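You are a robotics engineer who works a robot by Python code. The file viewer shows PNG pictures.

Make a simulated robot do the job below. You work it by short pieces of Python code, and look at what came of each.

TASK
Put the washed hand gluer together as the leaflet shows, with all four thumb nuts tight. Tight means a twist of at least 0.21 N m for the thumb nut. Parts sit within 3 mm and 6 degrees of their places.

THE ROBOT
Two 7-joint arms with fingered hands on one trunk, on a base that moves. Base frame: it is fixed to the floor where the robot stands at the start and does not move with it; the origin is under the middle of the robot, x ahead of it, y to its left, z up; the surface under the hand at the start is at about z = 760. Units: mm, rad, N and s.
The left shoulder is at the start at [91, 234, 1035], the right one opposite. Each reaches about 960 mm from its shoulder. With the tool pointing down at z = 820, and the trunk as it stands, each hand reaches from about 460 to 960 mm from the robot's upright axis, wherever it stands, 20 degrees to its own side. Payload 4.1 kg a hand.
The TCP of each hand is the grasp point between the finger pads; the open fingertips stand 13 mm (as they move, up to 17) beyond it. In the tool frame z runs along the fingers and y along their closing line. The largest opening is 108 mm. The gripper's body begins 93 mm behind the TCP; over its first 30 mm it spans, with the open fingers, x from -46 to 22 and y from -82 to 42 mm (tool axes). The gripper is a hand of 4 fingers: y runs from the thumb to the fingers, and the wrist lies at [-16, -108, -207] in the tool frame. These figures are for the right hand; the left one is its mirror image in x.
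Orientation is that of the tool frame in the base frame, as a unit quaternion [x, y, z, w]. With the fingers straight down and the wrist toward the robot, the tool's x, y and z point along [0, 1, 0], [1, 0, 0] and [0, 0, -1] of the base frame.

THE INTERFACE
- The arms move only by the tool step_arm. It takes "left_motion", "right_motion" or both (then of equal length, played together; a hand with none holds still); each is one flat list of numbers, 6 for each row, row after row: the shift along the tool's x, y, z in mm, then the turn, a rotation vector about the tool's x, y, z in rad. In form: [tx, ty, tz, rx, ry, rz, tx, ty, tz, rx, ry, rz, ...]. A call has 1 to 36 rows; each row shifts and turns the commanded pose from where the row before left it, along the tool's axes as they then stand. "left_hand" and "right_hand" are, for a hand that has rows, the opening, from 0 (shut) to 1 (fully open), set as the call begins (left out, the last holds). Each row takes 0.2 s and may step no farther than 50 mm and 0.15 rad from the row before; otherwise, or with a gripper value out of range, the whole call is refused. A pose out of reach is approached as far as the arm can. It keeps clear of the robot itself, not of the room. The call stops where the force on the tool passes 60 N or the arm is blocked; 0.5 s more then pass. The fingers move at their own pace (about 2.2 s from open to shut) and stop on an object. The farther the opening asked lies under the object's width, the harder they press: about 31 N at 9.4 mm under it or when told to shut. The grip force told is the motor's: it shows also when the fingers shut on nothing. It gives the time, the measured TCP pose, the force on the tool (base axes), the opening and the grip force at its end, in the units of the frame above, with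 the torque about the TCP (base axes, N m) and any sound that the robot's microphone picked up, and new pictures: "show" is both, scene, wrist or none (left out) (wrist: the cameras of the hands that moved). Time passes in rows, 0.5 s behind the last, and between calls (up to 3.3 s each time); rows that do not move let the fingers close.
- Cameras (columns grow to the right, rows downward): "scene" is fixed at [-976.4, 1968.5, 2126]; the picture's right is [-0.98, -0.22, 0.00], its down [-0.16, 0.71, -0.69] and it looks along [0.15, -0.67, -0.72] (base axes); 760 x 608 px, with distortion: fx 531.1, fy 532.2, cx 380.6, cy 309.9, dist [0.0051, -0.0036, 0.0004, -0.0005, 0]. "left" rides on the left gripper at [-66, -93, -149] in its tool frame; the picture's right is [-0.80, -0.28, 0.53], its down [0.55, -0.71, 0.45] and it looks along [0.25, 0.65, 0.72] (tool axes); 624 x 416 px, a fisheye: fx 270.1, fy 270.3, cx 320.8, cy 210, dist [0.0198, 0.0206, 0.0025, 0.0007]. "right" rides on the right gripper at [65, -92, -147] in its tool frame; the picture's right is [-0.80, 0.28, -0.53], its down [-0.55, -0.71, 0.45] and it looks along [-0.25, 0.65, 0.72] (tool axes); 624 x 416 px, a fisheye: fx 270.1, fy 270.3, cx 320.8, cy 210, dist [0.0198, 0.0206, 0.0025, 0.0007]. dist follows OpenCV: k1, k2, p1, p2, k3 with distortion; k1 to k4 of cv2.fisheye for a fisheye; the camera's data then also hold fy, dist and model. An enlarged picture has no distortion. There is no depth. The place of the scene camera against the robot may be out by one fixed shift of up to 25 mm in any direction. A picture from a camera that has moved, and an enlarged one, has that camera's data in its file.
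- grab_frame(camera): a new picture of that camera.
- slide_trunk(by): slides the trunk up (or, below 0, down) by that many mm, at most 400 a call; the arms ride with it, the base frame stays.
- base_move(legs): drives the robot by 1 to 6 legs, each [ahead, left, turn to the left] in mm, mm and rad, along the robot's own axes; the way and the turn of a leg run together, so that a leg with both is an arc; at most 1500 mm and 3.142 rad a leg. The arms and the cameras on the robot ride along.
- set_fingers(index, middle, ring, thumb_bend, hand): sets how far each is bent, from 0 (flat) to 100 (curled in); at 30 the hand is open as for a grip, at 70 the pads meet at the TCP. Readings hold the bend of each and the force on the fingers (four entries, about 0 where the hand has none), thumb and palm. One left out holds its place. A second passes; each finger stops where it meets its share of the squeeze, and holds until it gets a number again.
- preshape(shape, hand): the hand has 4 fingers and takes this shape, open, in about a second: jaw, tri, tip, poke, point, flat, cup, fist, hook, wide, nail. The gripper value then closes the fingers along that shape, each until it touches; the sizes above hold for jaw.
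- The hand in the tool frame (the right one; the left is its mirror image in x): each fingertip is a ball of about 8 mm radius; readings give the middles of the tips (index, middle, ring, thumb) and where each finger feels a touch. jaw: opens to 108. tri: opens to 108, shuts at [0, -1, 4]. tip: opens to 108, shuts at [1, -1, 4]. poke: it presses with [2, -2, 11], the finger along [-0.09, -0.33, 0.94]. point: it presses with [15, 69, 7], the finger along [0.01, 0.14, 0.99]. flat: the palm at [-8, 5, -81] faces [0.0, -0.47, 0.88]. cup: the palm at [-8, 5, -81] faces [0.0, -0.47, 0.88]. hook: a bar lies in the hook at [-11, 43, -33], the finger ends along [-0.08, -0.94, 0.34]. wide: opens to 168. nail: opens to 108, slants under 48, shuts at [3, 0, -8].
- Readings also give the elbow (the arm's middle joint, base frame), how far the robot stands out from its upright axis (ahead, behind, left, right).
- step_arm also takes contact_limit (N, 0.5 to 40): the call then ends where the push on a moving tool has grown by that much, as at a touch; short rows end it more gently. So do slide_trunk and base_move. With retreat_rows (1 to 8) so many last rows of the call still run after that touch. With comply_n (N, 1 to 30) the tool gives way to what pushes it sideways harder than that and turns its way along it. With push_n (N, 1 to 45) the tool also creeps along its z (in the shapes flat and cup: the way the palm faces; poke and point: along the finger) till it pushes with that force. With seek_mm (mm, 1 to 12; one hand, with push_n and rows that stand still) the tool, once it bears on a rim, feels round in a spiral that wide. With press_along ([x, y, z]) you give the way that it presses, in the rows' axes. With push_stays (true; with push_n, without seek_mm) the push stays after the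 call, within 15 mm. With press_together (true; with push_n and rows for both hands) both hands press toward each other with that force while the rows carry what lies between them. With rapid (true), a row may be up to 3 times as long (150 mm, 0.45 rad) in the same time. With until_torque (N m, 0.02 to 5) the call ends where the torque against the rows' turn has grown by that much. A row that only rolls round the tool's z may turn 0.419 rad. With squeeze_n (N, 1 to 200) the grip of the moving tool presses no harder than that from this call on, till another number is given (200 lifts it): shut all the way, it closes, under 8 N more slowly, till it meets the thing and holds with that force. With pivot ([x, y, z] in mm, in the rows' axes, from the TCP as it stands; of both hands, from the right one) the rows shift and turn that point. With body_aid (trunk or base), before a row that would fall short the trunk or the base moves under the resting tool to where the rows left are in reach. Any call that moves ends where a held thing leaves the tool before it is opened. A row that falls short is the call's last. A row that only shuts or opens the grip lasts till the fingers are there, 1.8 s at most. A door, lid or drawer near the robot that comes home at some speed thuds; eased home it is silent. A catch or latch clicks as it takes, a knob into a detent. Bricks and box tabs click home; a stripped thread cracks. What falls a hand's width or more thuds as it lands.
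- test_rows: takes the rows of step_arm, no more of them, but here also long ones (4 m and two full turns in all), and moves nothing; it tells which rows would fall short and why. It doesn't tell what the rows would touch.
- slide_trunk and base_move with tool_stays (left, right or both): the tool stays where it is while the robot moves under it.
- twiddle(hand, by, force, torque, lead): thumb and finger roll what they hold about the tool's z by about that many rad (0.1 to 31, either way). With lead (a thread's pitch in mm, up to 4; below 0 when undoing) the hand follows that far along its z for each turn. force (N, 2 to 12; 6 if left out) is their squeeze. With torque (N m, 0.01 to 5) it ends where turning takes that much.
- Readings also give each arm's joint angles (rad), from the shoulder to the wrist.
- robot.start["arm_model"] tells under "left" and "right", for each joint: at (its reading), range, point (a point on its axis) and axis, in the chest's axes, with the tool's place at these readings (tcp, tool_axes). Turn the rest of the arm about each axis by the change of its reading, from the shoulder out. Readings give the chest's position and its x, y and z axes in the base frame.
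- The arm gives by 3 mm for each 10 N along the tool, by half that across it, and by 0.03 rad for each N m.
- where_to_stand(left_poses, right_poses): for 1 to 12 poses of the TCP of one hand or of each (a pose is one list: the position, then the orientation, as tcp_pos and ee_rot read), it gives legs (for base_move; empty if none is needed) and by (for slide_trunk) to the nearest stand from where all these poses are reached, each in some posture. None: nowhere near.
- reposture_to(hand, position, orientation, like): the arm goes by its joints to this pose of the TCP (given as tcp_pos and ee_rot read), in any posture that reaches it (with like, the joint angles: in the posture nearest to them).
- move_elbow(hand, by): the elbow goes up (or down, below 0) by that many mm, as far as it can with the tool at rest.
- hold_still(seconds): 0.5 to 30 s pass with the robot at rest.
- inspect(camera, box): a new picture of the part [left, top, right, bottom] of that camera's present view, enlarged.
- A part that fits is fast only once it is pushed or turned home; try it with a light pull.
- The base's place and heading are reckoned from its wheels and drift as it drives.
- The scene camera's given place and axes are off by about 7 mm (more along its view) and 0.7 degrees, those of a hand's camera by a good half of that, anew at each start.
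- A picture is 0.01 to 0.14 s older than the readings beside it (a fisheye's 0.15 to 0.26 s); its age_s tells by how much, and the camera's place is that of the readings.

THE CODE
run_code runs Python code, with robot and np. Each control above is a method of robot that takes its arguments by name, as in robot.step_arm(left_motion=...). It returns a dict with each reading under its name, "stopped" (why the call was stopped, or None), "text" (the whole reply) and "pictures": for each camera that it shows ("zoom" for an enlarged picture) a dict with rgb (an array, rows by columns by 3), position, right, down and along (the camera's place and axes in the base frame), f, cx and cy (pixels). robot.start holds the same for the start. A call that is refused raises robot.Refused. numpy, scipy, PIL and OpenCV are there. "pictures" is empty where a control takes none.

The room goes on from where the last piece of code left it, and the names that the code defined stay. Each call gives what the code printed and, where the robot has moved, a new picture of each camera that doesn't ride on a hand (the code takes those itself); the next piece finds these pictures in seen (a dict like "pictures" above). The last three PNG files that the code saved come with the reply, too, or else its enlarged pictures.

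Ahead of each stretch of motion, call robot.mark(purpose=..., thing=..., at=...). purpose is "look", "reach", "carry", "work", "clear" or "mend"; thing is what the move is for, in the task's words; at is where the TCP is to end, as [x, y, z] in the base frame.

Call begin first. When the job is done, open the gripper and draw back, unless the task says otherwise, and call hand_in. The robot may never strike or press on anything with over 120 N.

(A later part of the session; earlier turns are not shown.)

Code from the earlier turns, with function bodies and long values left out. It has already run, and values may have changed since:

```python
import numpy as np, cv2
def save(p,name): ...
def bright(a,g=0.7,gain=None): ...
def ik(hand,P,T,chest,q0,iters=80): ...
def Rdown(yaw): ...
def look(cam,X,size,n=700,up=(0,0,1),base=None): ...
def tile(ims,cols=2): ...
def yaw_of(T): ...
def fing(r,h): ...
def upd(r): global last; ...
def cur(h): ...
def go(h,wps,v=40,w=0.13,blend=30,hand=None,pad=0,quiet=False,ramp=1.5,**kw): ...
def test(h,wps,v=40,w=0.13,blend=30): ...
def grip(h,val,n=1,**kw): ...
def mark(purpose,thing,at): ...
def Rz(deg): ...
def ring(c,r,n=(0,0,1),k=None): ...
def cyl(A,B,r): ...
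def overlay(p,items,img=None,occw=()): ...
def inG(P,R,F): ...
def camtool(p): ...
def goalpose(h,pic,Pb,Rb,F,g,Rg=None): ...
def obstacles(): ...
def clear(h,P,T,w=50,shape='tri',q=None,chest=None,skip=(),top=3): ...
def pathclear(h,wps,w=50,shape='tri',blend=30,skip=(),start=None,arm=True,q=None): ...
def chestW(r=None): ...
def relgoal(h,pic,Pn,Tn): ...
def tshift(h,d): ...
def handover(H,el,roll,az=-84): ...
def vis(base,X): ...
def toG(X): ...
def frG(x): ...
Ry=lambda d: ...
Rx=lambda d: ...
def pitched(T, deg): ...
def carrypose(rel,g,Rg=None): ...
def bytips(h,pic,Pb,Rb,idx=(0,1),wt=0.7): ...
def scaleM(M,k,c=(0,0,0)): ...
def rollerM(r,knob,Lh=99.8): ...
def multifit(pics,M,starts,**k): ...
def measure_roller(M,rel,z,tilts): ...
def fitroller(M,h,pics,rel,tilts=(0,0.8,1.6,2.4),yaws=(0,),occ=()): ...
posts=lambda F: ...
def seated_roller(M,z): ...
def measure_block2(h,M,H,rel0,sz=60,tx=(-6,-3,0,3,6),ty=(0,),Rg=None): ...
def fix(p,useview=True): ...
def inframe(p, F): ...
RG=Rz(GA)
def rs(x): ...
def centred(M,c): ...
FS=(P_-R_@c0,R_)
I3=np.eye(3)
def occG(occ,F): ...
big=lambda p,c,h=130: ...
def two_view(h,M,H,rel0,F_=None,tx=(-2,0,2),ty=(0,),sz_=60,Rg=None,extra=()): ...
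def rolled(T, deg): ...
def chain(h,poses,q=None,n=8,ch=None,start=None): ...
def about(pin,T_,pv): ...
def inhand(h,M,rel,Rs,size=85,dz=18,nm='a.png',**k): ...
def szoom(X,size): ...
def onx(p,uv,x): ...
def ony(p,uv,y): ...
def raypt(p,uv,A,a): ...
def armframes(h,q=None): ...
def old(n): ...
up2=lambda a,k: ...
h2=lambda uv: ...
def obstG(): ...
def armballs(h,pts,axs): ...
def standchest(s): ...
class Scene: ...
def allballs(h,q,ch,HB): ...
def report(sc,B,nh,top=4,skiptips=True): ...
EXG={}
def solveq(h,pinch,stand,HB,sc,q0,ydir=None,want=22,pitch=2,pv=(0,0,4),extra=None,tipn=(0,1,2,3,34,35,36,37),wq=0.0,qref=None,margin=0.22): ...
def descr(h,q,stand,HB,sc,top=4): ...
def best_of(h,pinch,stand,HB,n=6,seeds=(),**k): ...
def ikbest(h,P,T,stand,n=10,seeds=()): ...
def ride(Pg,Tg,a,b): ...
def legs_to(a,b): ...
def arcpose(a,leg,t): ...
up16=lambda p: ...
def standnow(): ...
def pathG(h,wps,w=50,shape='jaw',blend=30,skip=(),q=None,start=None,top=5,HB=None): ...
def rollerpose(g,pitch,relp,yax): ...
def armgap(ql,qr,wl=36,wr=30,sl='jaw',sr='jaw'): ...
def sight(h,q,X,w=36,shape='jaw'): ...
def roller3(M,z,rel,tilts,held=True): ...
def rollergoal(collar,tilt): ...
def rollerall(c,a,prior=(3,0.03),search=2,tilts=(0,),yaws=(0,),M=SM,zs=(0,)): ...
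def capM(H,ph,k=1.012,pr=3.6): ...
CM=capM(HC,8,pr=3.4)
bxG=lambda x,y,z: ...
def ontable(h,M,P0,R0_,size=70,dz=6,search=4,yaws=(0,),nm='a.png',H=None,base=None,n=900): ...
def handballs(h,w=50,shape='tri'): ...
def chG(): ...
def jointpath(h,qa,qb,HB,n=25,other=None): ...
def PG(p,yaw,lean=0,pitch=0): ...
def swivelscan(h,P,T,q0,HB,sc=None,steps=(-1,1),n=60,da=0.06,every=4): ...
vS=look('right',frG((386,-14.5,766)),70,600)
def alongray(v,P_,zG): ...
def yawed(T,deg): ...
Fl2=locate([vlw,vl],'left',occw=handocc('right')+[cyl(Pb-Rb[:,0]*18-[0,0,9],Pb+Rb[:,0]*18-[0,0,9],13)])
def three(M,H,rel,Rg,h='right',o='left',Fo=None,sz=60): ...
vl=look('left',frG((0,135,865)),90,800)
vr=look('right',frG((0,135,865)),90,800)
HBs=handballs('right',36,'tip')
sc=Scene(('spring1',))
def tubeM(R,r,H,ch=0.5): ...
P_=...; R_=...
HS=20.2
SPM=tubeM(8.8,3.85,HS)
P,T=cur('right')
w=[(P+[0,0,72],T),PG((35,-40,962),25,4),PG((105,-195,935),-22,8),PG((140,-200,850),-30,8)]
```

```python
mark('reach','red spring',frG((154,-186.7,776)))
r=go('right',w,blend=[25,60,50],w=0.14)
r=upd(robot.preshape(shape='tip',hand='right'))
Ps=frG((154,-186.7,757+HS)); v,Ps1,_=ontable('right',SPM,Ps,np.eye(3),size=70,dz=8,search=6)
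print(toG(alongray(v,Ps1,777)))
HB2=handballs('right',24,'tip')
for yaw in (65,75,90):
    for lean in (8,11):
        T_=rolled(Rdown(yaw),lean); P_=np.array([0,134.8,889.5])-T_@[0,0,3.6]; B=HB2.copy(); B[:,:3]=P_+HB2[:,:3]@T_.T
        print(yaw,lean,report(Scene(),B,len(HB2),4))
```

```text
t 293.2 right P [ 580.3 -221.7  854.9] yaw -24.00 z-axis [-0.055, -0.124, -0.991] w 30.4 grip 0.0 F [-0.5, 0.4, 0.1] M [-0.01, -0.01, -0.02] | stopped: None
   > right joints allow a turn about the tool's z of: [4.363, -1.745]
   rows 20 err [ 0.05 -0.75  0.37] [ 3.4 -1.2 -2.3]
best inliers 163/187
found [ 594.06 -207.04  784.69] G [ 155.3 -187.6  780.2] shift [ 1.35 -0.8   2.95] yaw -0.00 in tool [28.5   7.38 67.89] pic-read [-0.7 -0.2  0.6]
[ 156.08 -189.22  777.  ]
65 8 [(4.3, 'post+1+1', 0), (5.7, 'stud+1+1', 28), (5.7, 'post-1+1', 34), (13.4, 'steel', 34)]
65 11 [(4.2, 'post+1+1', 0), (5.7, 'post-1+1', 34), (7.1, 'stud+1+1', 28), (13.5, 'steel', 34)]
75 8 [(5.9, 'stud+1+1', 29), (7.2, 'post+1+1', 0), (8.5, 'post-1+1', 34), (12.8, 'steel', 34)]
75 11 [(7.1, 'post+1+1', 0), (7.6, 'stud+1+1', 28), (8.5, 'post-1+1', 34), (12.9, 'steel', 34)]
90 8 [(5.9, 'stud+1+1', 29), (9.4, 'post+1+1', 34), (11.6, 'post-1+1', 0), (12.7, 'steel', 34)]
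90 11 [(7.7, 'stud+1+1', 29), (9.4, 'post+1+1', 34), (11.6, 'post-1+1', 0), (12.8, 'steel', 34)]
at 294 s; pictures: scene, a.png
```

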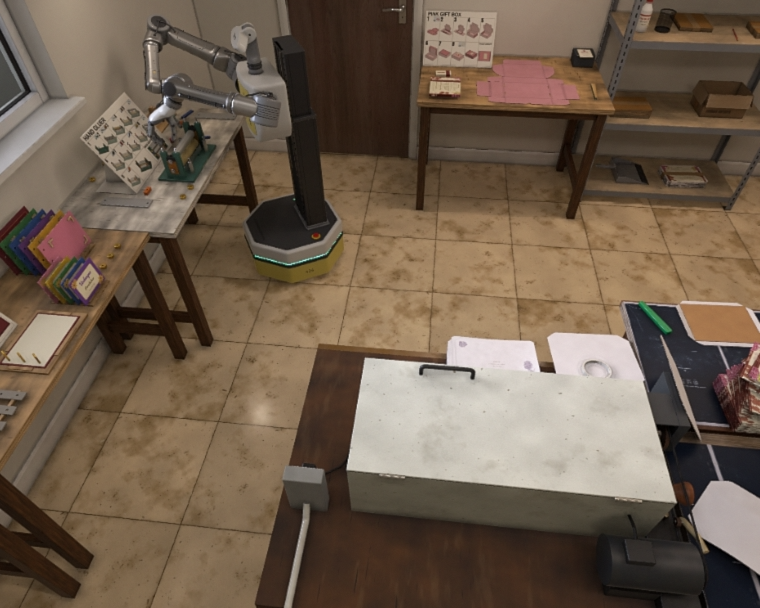

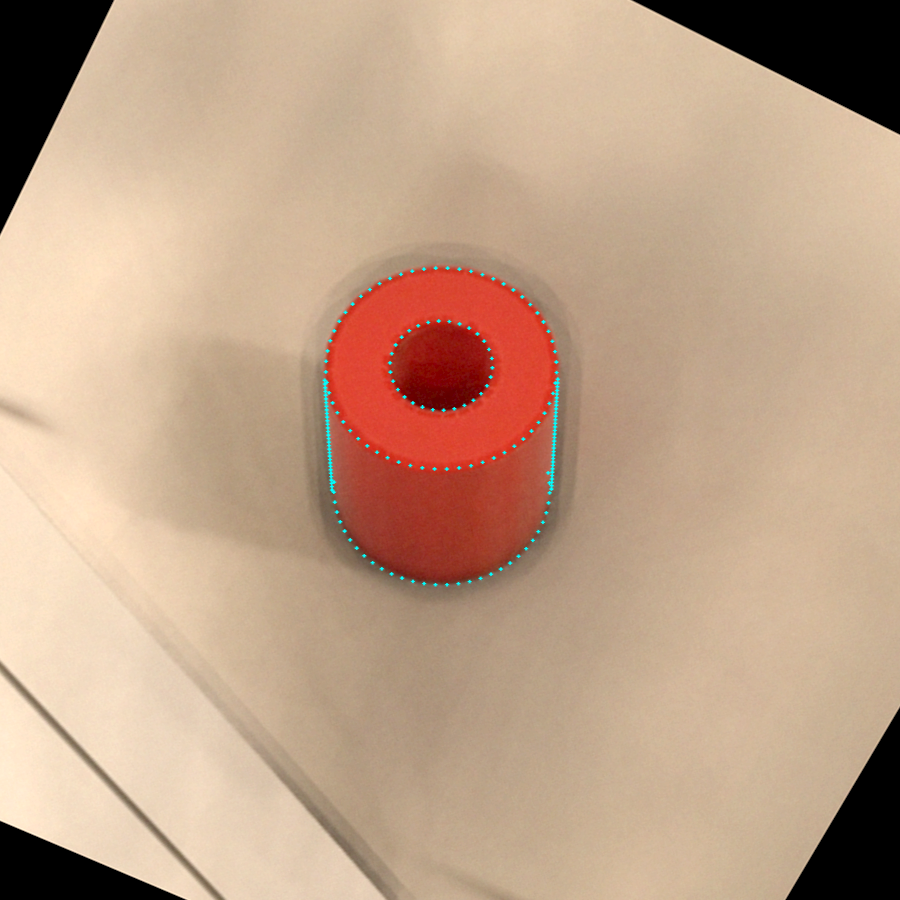

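```python
Ps1=alongray(v,Ps1,777.8); Tn=RG@rolled(Rdown(-30),8); pv=np.array([-0.3,-0.5,3.7])
g=relgoal('right',v,*about(Ps1-[0,0,5.5],Tn,pv))
w=[(g[0]+[0,0,22],g[1]),g]
pathG('right',w,36,'tip',blend=15,top=4,skip=('spring1',))
r=go('right',w,v=13,blend=15,hand=36/108,pad=1); fing(r,'right')
v,Ps2,_=ontable('right',SPM,Ps1,np.eye(3),size=65,dz=5,search=4)
sG=inframe(szoom(Ps2-[0,0,10],100),FS); print(toG(alongray(v,Ps2,777.3)))
save(overlay(sG,[(SPM,toG(Ps2),I3)]),'b.png')
```

```text
clearance [(4.9, 'table', 0, [158, -188, 775]), (16.0, 'leaflet', 49, [158, -188, 775]), (18.7, 'foot', 34, [158, -188, 775]), (21.8, 'stud+1-1', 55, [158, -188, 775])] margin 0.32 err 0.0 [ 1.88  0.83 -1.95  1.98 -1.67  1.56 -0.69]
t 296.6 right P [ 596.5 -208.5  778.4] yaw -23.94 z-axis [-0.058, -0.128, -0.99] w 36.6 grip 0.0 F [0.6, 0.3, 0.1] M [0.01, 0.03, 0.03] | stopped: None
   > right joints allow a turn about the tool's z of: [4.363, -1.745]
   rows 9 err [ 0.14 -1.17 -1.48] [-2.   1.5 -0.3]
   tips [[0.5, 25.3, 3.3], [-9.4, -4.0, -50.7], [-26.8, -7.6, -59.9], [-2.2, -26.3, 2.6]] ff [0.0, 0.0, 0.1, 0.0, 0.0, 0.1] bend [57.0, 93.0, 95.0, 56.0] q [1.817, 0.855, -1.866, 1.997, -1.705, 1.627, -0.688]
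best inliers 112/129
found [ 593.7  -206.4   781.98] G [ 155.  -187.   777.4] shift [-1.1   1.76 -0.36] yaw 0.00 in tool [ 0.38 -1.38 -3.27] pic-read [-1.9  0.7  0.4]
[ 155.01 -187.08  777.3 ]
at 297 s; pictures: scene, a.png, b.png
```

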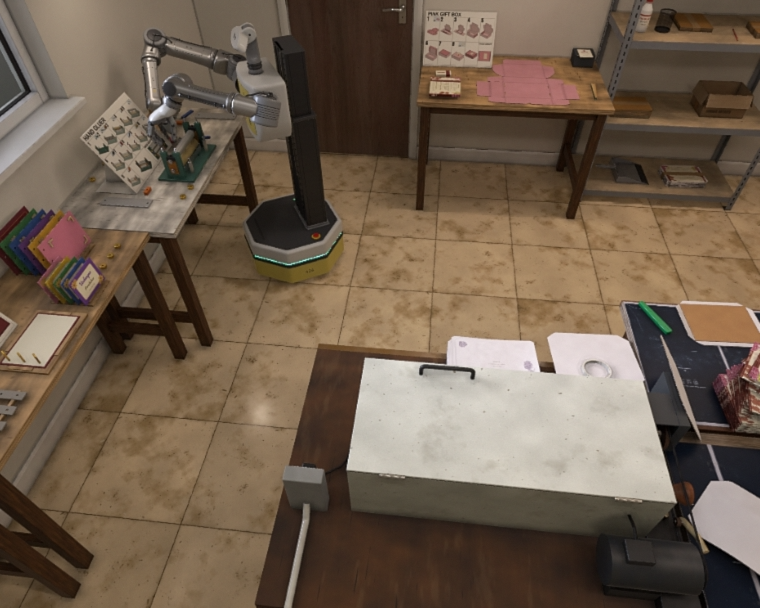

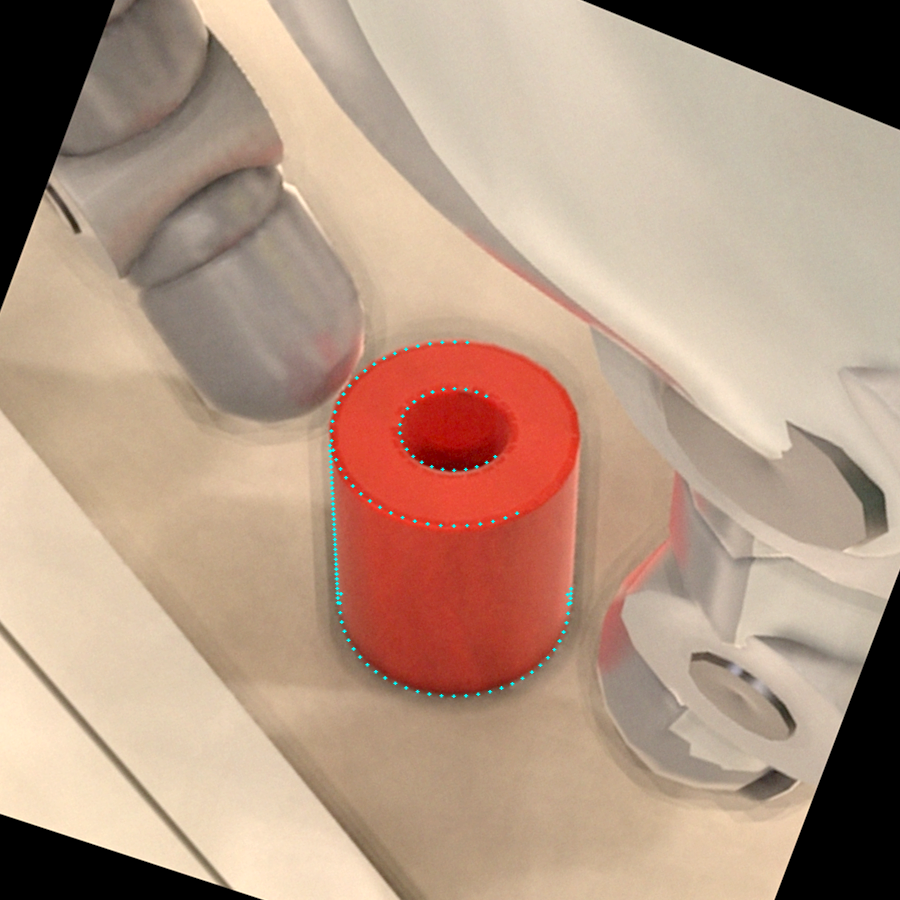

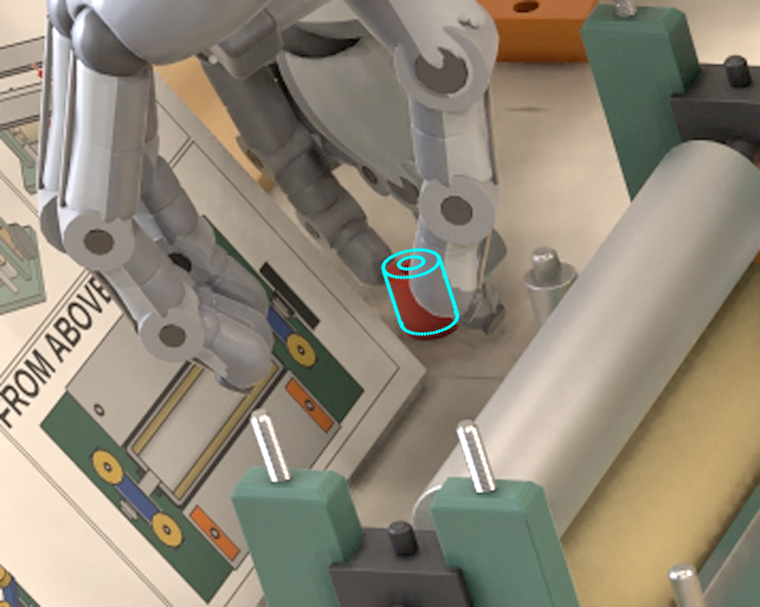

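```python
r=grip('right',0.03,n=8,squeeze_n=8); print(r['right_touch'])
v,Pt,Rt,rel=inhand('right',SPM,(0,-0.5,-3),[np.eye(3)],size=60,dz=6)
print(np.round(Rt[:,2],3))
```

```text
t 299.6 right P [ 596.6 -208.4  778.5] yaw -23.94 z-axis [-0.058, -0.128, -0.99] w 14.4 grip 8.1 F [0.1, 0.2, -0.2] M [-0.02, 0.0, 0.0] | stopped: None
   > right joints allow a turn about the tool's z of: [4.363, -1.745]
   tips [[0.9, 11.9, 3.4], [-8.9, -2.6, -64.0], [-26.6, -5.8, -71.4], [0.4, -15.8, 3.3]] ff [7.3, 0.0, 0.0, 0.0, 7.3, 0.2] bend [66.0, 100.0, 100.0, 64.0] q [1.817, 0.855, -1.866, 1.997, -1.705, 1.627, -0.688]
[[-0.6, 6.4, 4.2], None, None, [0.4, -8.5, 2.5]]
best inliers 92/105
in tool [ 0.36 -1.36 -2.26] rot vs first [-0.43  0.37  0.  ]
[0.01 0.01 1.  ]
at 300 s; pictures: scene, a.png
```

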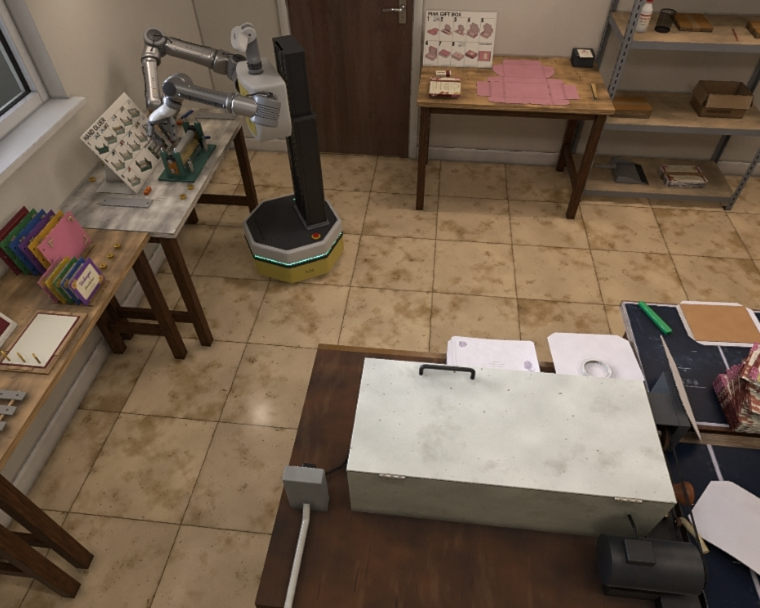

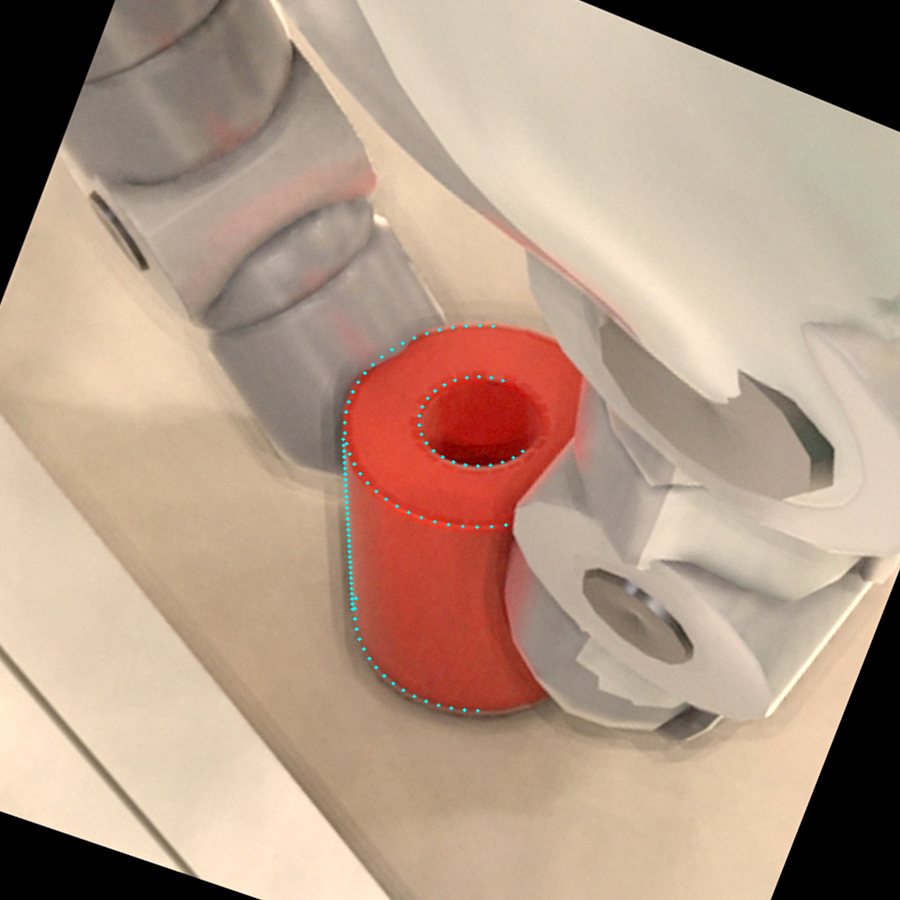

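```python
P,T=cur('right'); EXG.pop('spring1',None)
Rg=Rz(108); Pg,Tg=carrypose(rel,(0,134.8,873.8+8+4+HS),Rg@RG.T); print(toG(Pg),yaw_of(RG.T@Tg))
dy=78-yaw_of(RG.T@Tg); Rg=Rz(108+dy)@RG.T; Pg,Tg=carrypose(rel,(0,134.8,873.8+8+4+HS),Rg); print(toG(Pg),yaw_of(RG.T@Tg))
w=[(P+[0,0,35],T),PG((125,-195,900),-26,8),PG((70,-110,965),8,8),(Pg+[0,0,55],Tg),(Pg,Tg)]
pathG('right',w,16,'tip',blend=[15,40,60,30],top=5)
mark('carry','red spring',frG((0,134.8,892)))
r=go('right',w,v=35,w=0.14,blend=[15,40,60,30],pad=1,ramp=2.2); fing(r,'right')
def capocc(s): return [cyl((0,s*134.8,873),(0,s*134.8,881),3.4)]
vb,Pb,Rb,F=three(SPM,HS,rel,Rg,Fo=Fl2)
```

```text
[  0.93 136.   903.82] 77.94215431546439
[  0.93 136.   903.82] 78.00000000000001
clearance [(3.5, 'table', 0, [158, -189, 774]), (6.0, 'post+1+1', 0, [1, 136, 904]), (8.8, 'post-1+1', 34, [1, 136, 904]), (16.0, 'stud+1+1', 29, [1, 136, 904]), (16.5, 'leaflet', 49, [158, -189, 774])] margin 0.37 err 0.0 [ 1.97  0.51 -1.52  1.66 -1.72  0.96 -2.3 ]
t 304.4 right P [404.5  99.1 907.8] yaw 84.18 z-axis [0.133, -0.011, -0.991] w 14.4 grip 8.5 F [0.2, 0.2, -1.0] M [0.0, 0.01, 0.01] | stopped: None
   > right joints allow a turn about the tool's z of: [2.269, -0.349]
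   rows 22 err [-1.55  0.85 -0.55] [-0.6 -2.   0.8]
   tips [[0.9, 11.9, 3.4], [-8.9, -1.9, -63.4], [-26.6, -5.8, -71.4], [0.4, -15.8, 3.3]] ff [7.3, 0.0, 0.1, 0.0, 7.2, 0.0] bend [66.0, 100.0, 100.0, 64.0] q [1.913, 0.504, -1.433, 1.682, -1.777, 1.042, -2.295]
frame shift [ 2.07 -1.38 -0.28] sd [0.16 0.18 0.39] turn deg [ 0.18  0.09 -0.03] sd [0.12 0.1  0.06] inl 383/772
best inliers 184/269
fit in G [ -2.84 137.52 905.65] foot [ -3.1  137.17 885.45] rotvec deg [ -0.06   1.41 101.97]
at 304 s; pictures: scene, a.png
```

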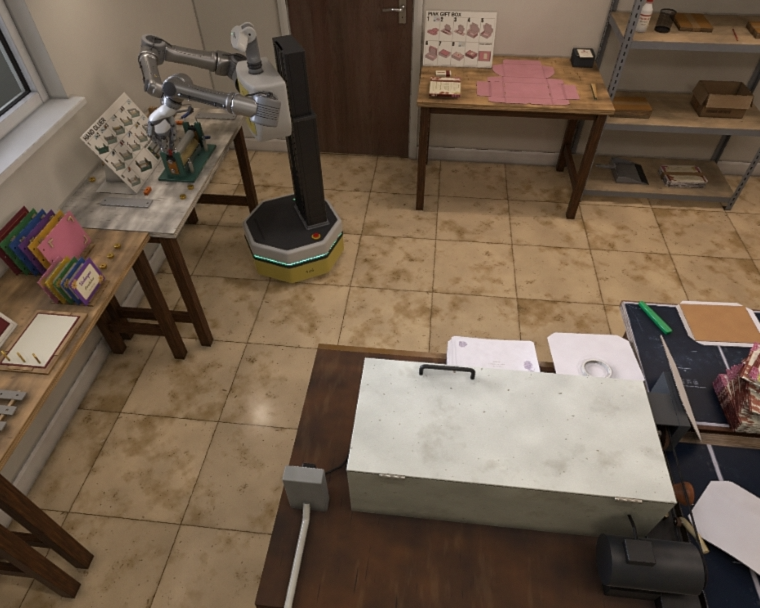

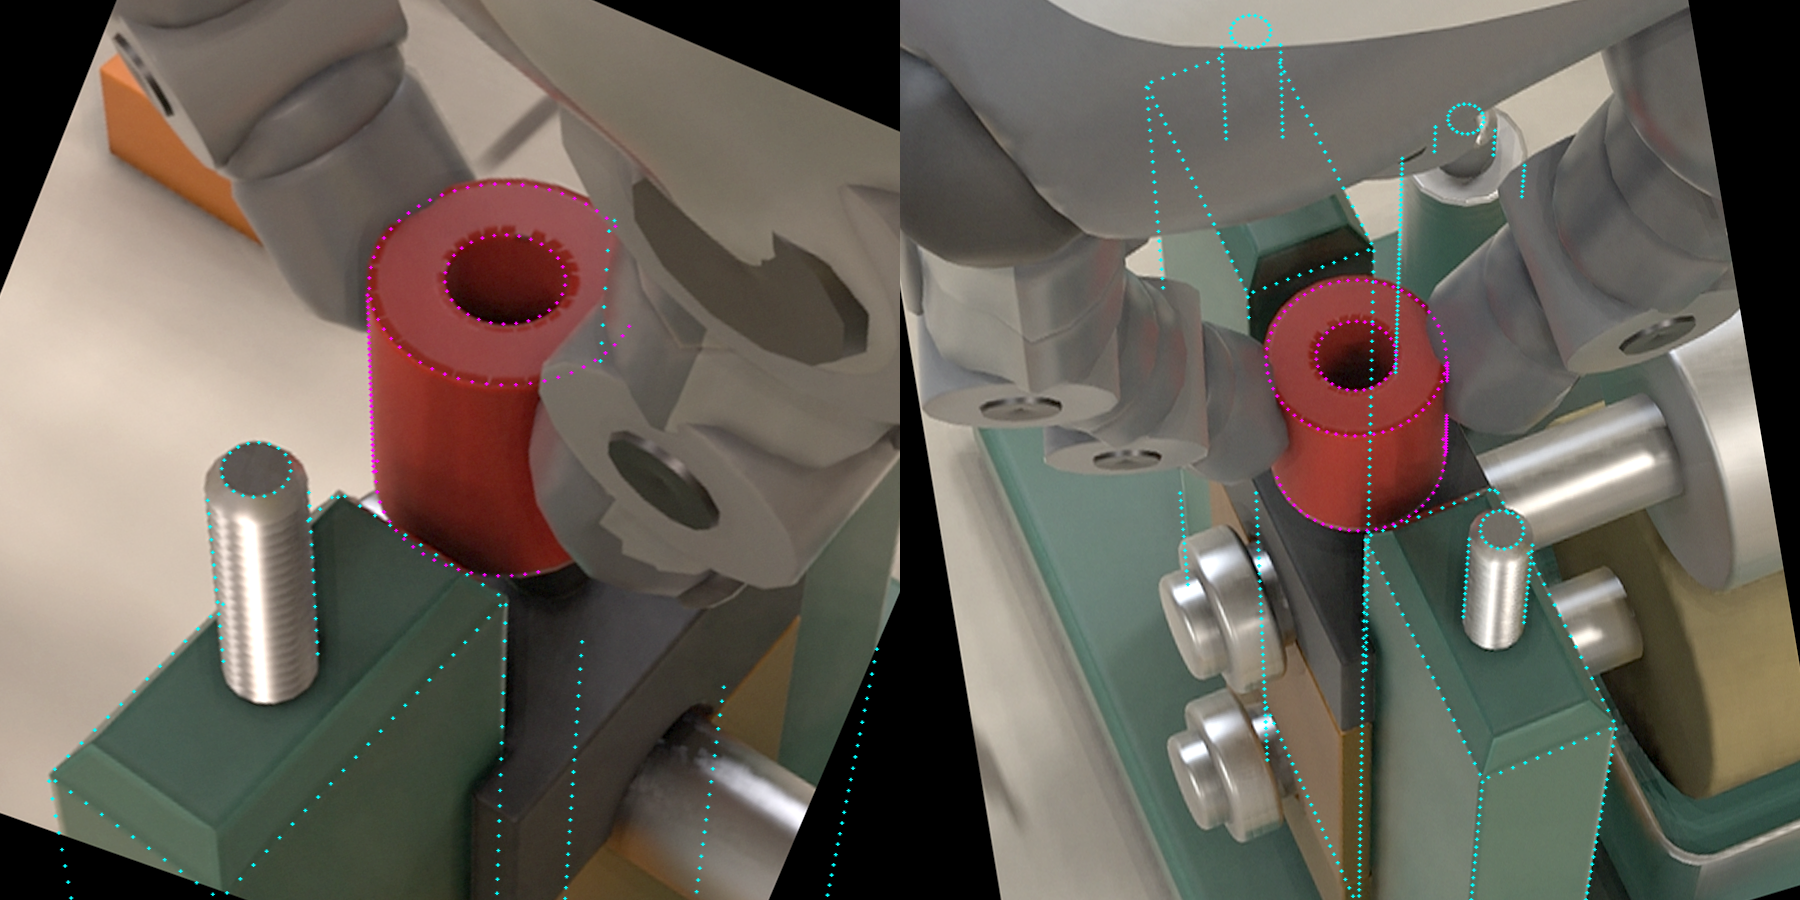

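```python
vlG=inframe(vl,Fl2); vrG=inframe(vr,F)
pc,rc=multifit([vlG],CM,[(np.array([0,134.8,873.8+t]),I3) for t in (-1,0,1)],prior=(0.5,0.01),search=0,occw=posts((np.zeros(3),I3))); print('cap',pc)
Pc_,Tc_=camtool(vb); rel=(Tc_.T@(Pb-Pc_),Tc_.T@Rb); print(rel[0])
p2,r2=inG(Pb,Rb,F); Rg=Rz(np.degrees(np.arctan2(r2[1,0],r2[0,0])))
g=goalpose('right',vb,Pb,Rb,F,(pc[0],pc[1],pc[2]+8+1.8+HS),Rg)
r=go('right',[g],v=4,ramp=1,pad=1)
vb,Pb,Rb,F=three(SPM,HS,rel,Rg,Fo=Fl2)
```

```text
best inliers 211/265
cap [ -0.54 134.71 874.74]
[ 0.15 -0.85 -1.45]
t 305.7 right P [407.2  95.  906.3] yaw 84.03 z-axis [0.142, 0.008, -0.99] w 14.5 grip 8.2 F [0.1, -0.4, 0.7] M [0.0, 0.03, 0.01] | stopped: None
   > right joints allow a turn about the tool's z of: [2.443, -0.349]
   rows 3 err [ 0.08 -1.59 -0.61] [ 1.2  1.7 -2.8]
frame shift [ 1.47 -1.11 -1.09] sd [0.14 0.18 0.33] turn deg [0.02 0.07 0.05] sd [0.11 0.09 0.05] inl 388/746
best inliers 205/314
fit in G [ -1.22 134.47 905.21] foot [ -1.85 133.99 885.03] rotvec deg [  0.63   2.5  101.77]
at 306 s; pictures: scene, a.png
```

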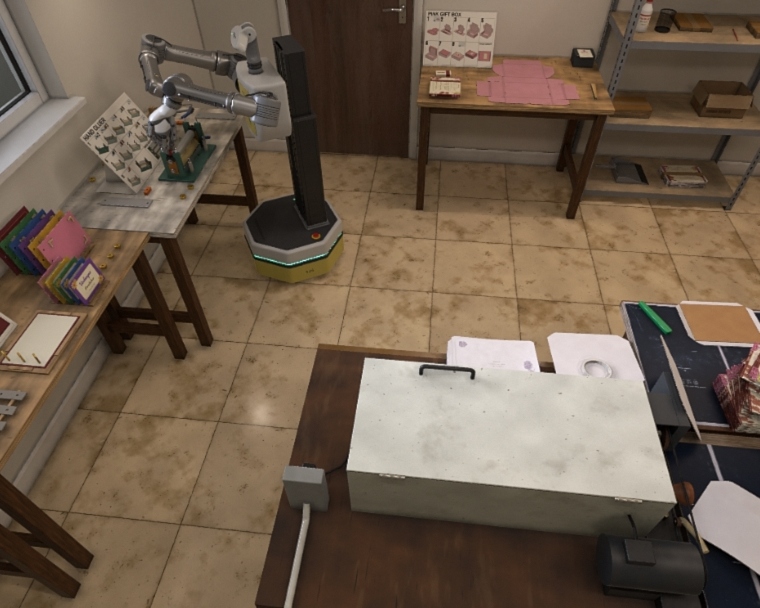

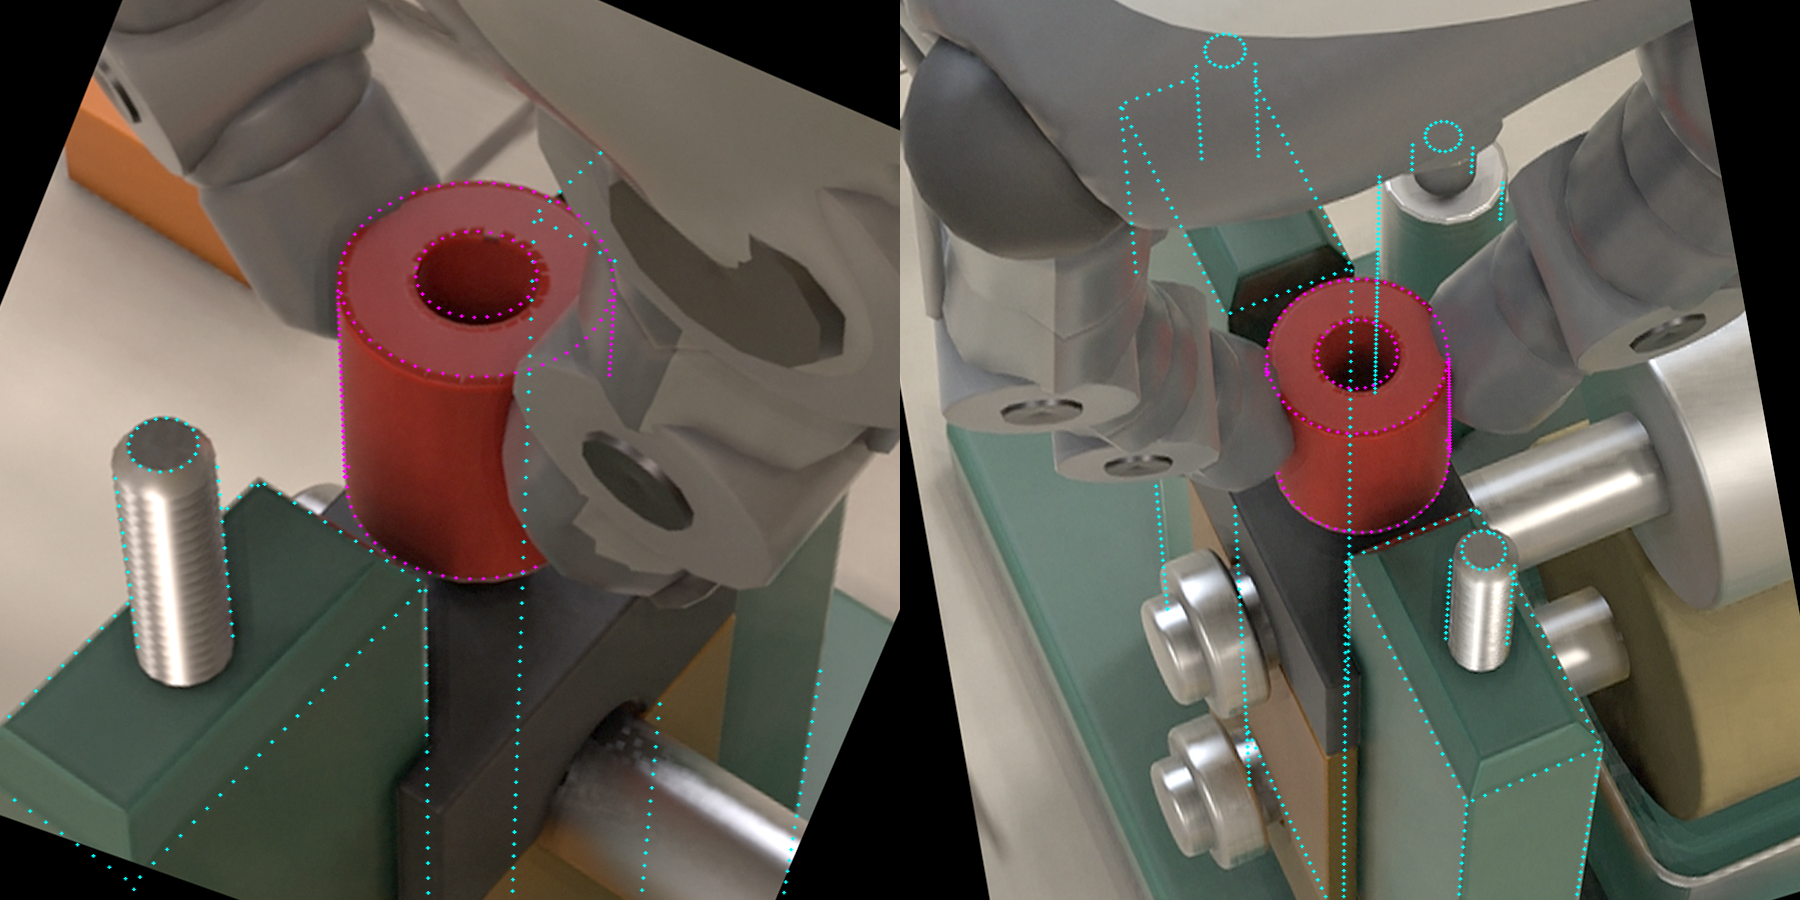

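```python
P,T=cur('right'); d=RG@np.array([0.9,0.3,0])
r=go('right',[(P+d-[0,0,1.5],T),(P+d-[0,0,11.5],T)],v=2.5,blend=1,ramp=1,contact_limit=3,pad=1); fing(r,'right')
Pc_,Tc_=camtool(vb); rel=(Tc_.T@(Pb-Pc_),Tc_.T@Rb)
vb,Pb,Rb,F=three(SPM,HS,rel,Rg,Fo=Fl2)
```

```text
t 307.2 right P [408.7  96.8 896.4] yaw 84.03 z-axis [0.142, 0.008, -0.99] w 14.5 grip 8.0 F [0.1, -0.4, 0.2] M [0.01, 0.04, -0.02] | stopped: None
   > right joints allow a turn about the tool's z of: [2.618, -0.349]
   rows 7 err [0.64 1.4  1.6 ] [0. 0. 0.]
   tips [[1.3, 13.4, 3.9], [-9.3, -3.6, -64.3], [-26.6, -5.8, -71.4], [0.4, -15.8, 3.3]] ff [6.7, 0.1, 0.0, 0.0, 6.9, 0.0] bend [66.0, 100.0, 100.0, 64.0] q [1.899, 0.511, -1.445, 1.712, -1.826, 1.028, -2.258]
frame shift [ 1.58 -1.13 -0.29] sd [0.13 0.17 0.33] turn deg [0.09 0.04 0.07] sd [0.12 0.09 0.05] inl 387/742
best inliers 178/276
fit in G [  0.17 135.08 895.61] foot [ -0.35 134.91 875.42] rotvec deg [  0.96   1.51 101.78]
at 307 s; pictures: scene, a.png
```

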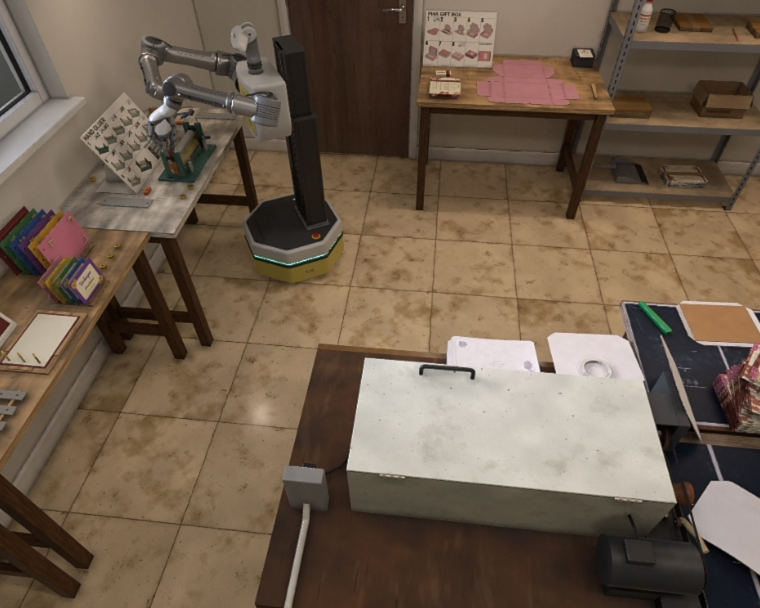

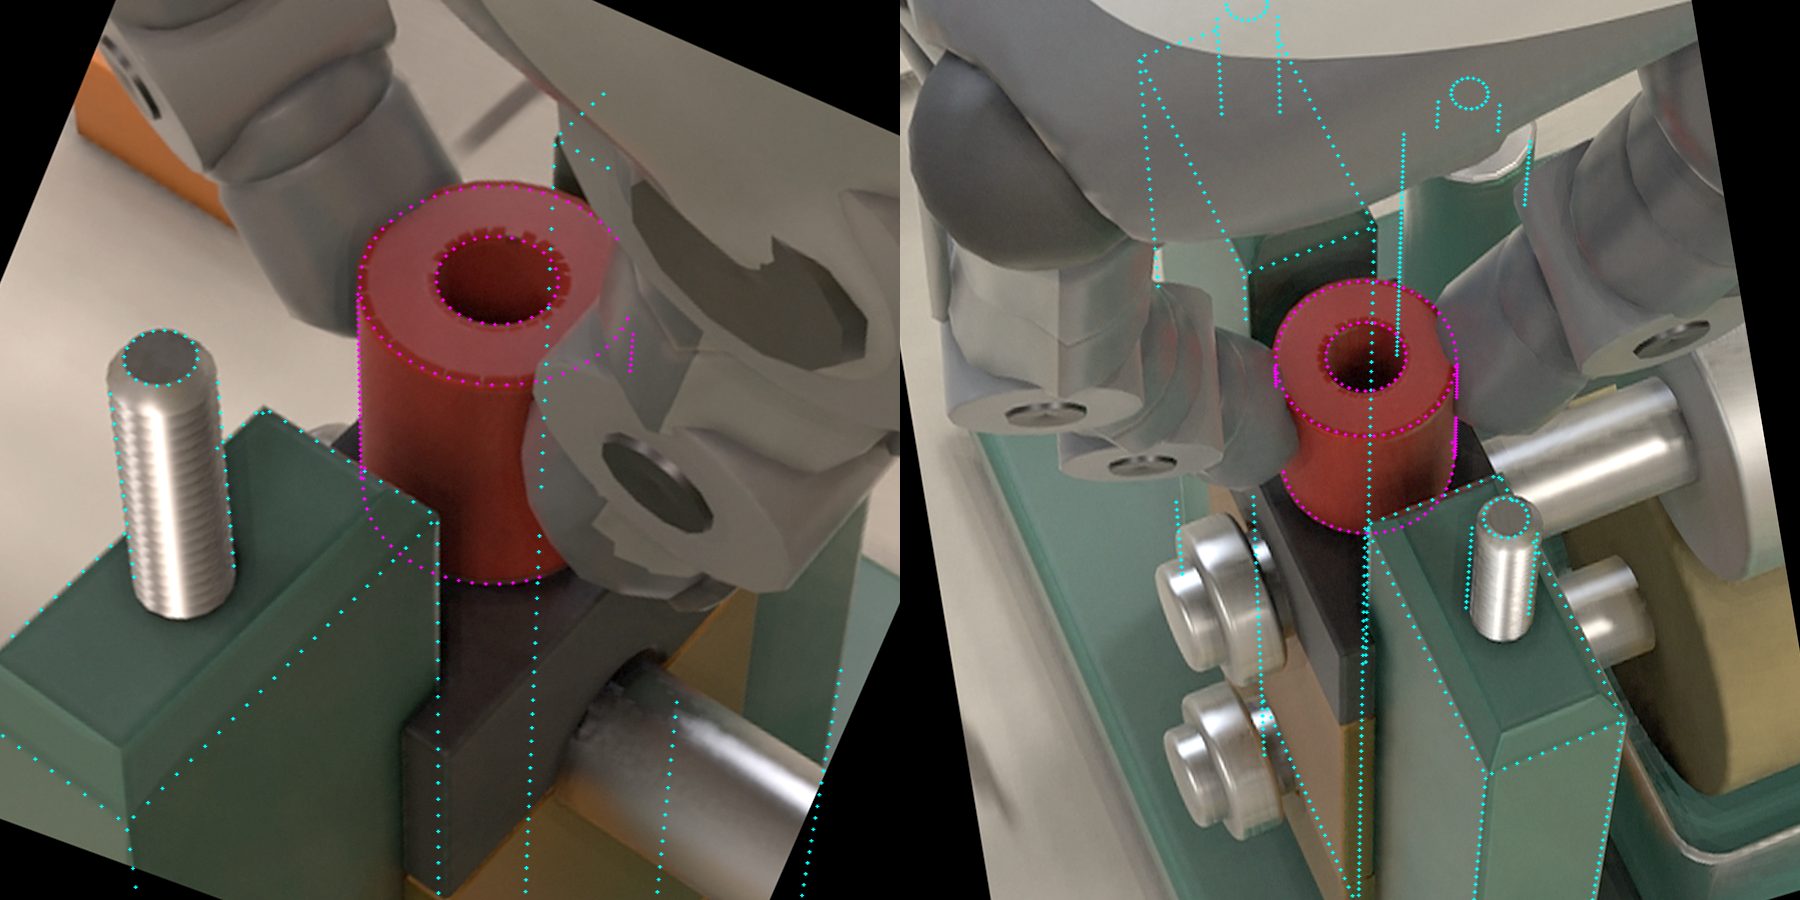

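```python
P,T=cur('right'); mark('clear','red spring',P+[0,0,50])
r=grip('right',30/108,n=2)
vl=look('left',frG((0,135,880)),80,800); save(bright(vl),'a.png')
st=standnow(); sc=Scene(); HBs=handballs('right',32,'tip'); HBn=handballs('right',40,'tip')
seeds=[np.array(x) for x in ([1.7,0.95,-2.2,1.5,0.1,0.2,1.1],[1.6,0.83,-2.1,1.37,0.3,0.25,0.7],[1.5,1.0,-1.7,1.4,-1.2,0.5,2.4],[1.0,0.9,-1.0,1.4,-1.6,0.8,2.4],[1.3,1.0,-1.5,1.6,0.9,-0.3,0.2])]
S2=best_of('right',(389.2,-19,772),st,HBs,n=3,seeds=seeds)
for s_ in S2[:5]: print(round(s_[1],1),descr('right',s_[0],st,HBs,sc))
N4=best_of('right',(391,50,764),st,HBn,n=3,seeds=seeds)
for s_ in N4[:5]: print(round(s_[1],1),descr('right',s_[0],st,HBn,sc))
```

```text
t 309.1 right P [408.8  96.9 896.3] yaw 84.03 z-axis [0.142, 0.008, -0.99] w 30.2 grip 0.1 F [-0.7, -0.2, 0.3] M [-0.02, 0.0, -0.02] | stopped: None
   > right joints allow a turn about the tool's z of: [2.618, -0.349]
   tips [[0.1, 22.4, 4.3], [-10.3, -3.6, -52.7], [-27.2, -7.6, -60.6], [-1.6, -23.3, 2.8]] ff [0.1, 0.0, 0.0, 0.0, 0.1, 0.0] bend [58.0, 94.0, 95.0, 59.0] q [1.899, 0.511, -1.445, 1.712, -1.826, 1.026, -2.258]
9.3 q [1.64, 0.94, -2.12, 1.41, 0.02, 0.24, 1.08] yawG 110 lean 29 pitch 2 P [387.0, -20.0, 776.0] wrist [346.0, -158.0, 960.0] elbow [200.0, -425.0, 1107.0] [(14.0, 'wall', 34), (20.7, 'prop', 49), (23.8, 'prop2', 49), (31.5, 'leaflet', 56)]
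10.5 q [1.68, 0.93, -2.18, 1.44, 0.2, 0.22, 0.94] yawG 111 lean 29 pitch 2 P [387.0, -20.0, 776.0] wrist [347.0, -158.0, 961.0] elbow [198.0, -420.0, 1116.0] [(14.0, 'wall', 34), (20.9, 'prop', 49), (24.0, 'prop2', 49), (32.1, 'leaflet', 56)]
11.4 q [1.64, 0.94, -2.11, 1.4, -0.02, 0.23, 1.12] yawG 110 lean 29 pitch 2 P [387.0, -20.0, 775.0] wrist [345.0, -157.0, 960.0] elbow [200.0, -426.0, 1105.0] [(14.1, 'wall', 34), (20.8, 'prop', 49), (24.0, 'prop2', 49), (30.2, 'leaflet', 56)]
14.1 q [1.76, 0.89, -2.29, 1.53, 0.68, 0.18, 0.53] yawG 111 lean 29 pitch 2 P [387.0, -20.0, 776.0] wrist [348.0, -157.0, 961.0] elbow [192.0, -403.0, 1140.0] [(14.0, 'wall', 34), (21.4, 'prop', 49), (24.4, 'prop2', 49), (32.9, 'leaflet', 56)]
612.8 q [0.87, 0.77, -0.6, 1.34, -1.87, 0.83, 2.0] yawG 108 lean 40 pitch 4 P [389.0, -21.0, 775.0] wrist [311.0, -170.0, 937.0] elbow [172.0, -464.0, 874.0] [(7.0, 'prop', 49), (11.8, 'wall', 'arm2'), (12.7, 'prop2', 49), (14.1, 'leaflet', 56)]
75.7 q [1.65, 0.76, -2.17, 1.26, 0.31, 0.29, 0.81] yawG 116 lean 31 pitch 2 P [389.0, 49.0, 768.0] wrist [356.0, -97.0, 948.0] elbow [198.0, -360.0, 1093.0] [(8.4, 'wall', 34), (16.8, 'prop', 49), (17.8, 'prop2', 57), (27.2, 'foot', 4)]
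75.9 q [1.65, 0.76, -2.17, 1.26, 0.32, 0.3, 0.8] yawG 117 lean 31 pitch 2 P [389.0, 49.0, 768.0] wrist [356.0, -97.0, 948.0] elbow [198.0, -359.0, 1094.0] [(8.2, 'wall', 34), (16.7, 'prop', 49), (17.9, 'prop2', 57), (27.0, 'foot', 4)]
76.4 q [1.65, 0.76, -2.17, 1.27, 0.34, 0.29, 0.78] yawG 117 lean 32 pitch 2 P [389.0, 49.0, 768.0] wrist [356.0, -97.0, 948.0] elbow [198.0, -360.0, 1094.0] [(8.3, 'wall', 34), (16.5, 'prop', 49), (18.5, 'prop2', 57), (27.0, 'foot', 4)]
119.3 q [1.52, 0.82, -1.94, 1.24, -0.13, 0.24, 1.06] yawG 116 lean 36 pitch 3 P [389.0, 48.0, 768.0] wrist [342.0, -104.0, 939.0] elbow [205.0, -388.0, 1058.0] [(7.7, 'wall', 34), (10.5, 'prop', 49), (17.1, 'prop2', 57), (25.3, 'foot', 6)]
138.2 q [1.51, 0.82, -1.92, 1.25, -0.2, 0.22, 1.11] yawG 115 lean 37 pitch 3 P [390.0, 48.0, 768.0] wrist [338.0, -105.0, 937.0] elbow [205.0, -391.0, 1055.0] [(7.8, 'wall', 34), (9.4, 'prop', 49), (15.9, 'prop2', 57), (25.1, 'foot', 6)]
at 309 s; pictures: scene, a.png
```

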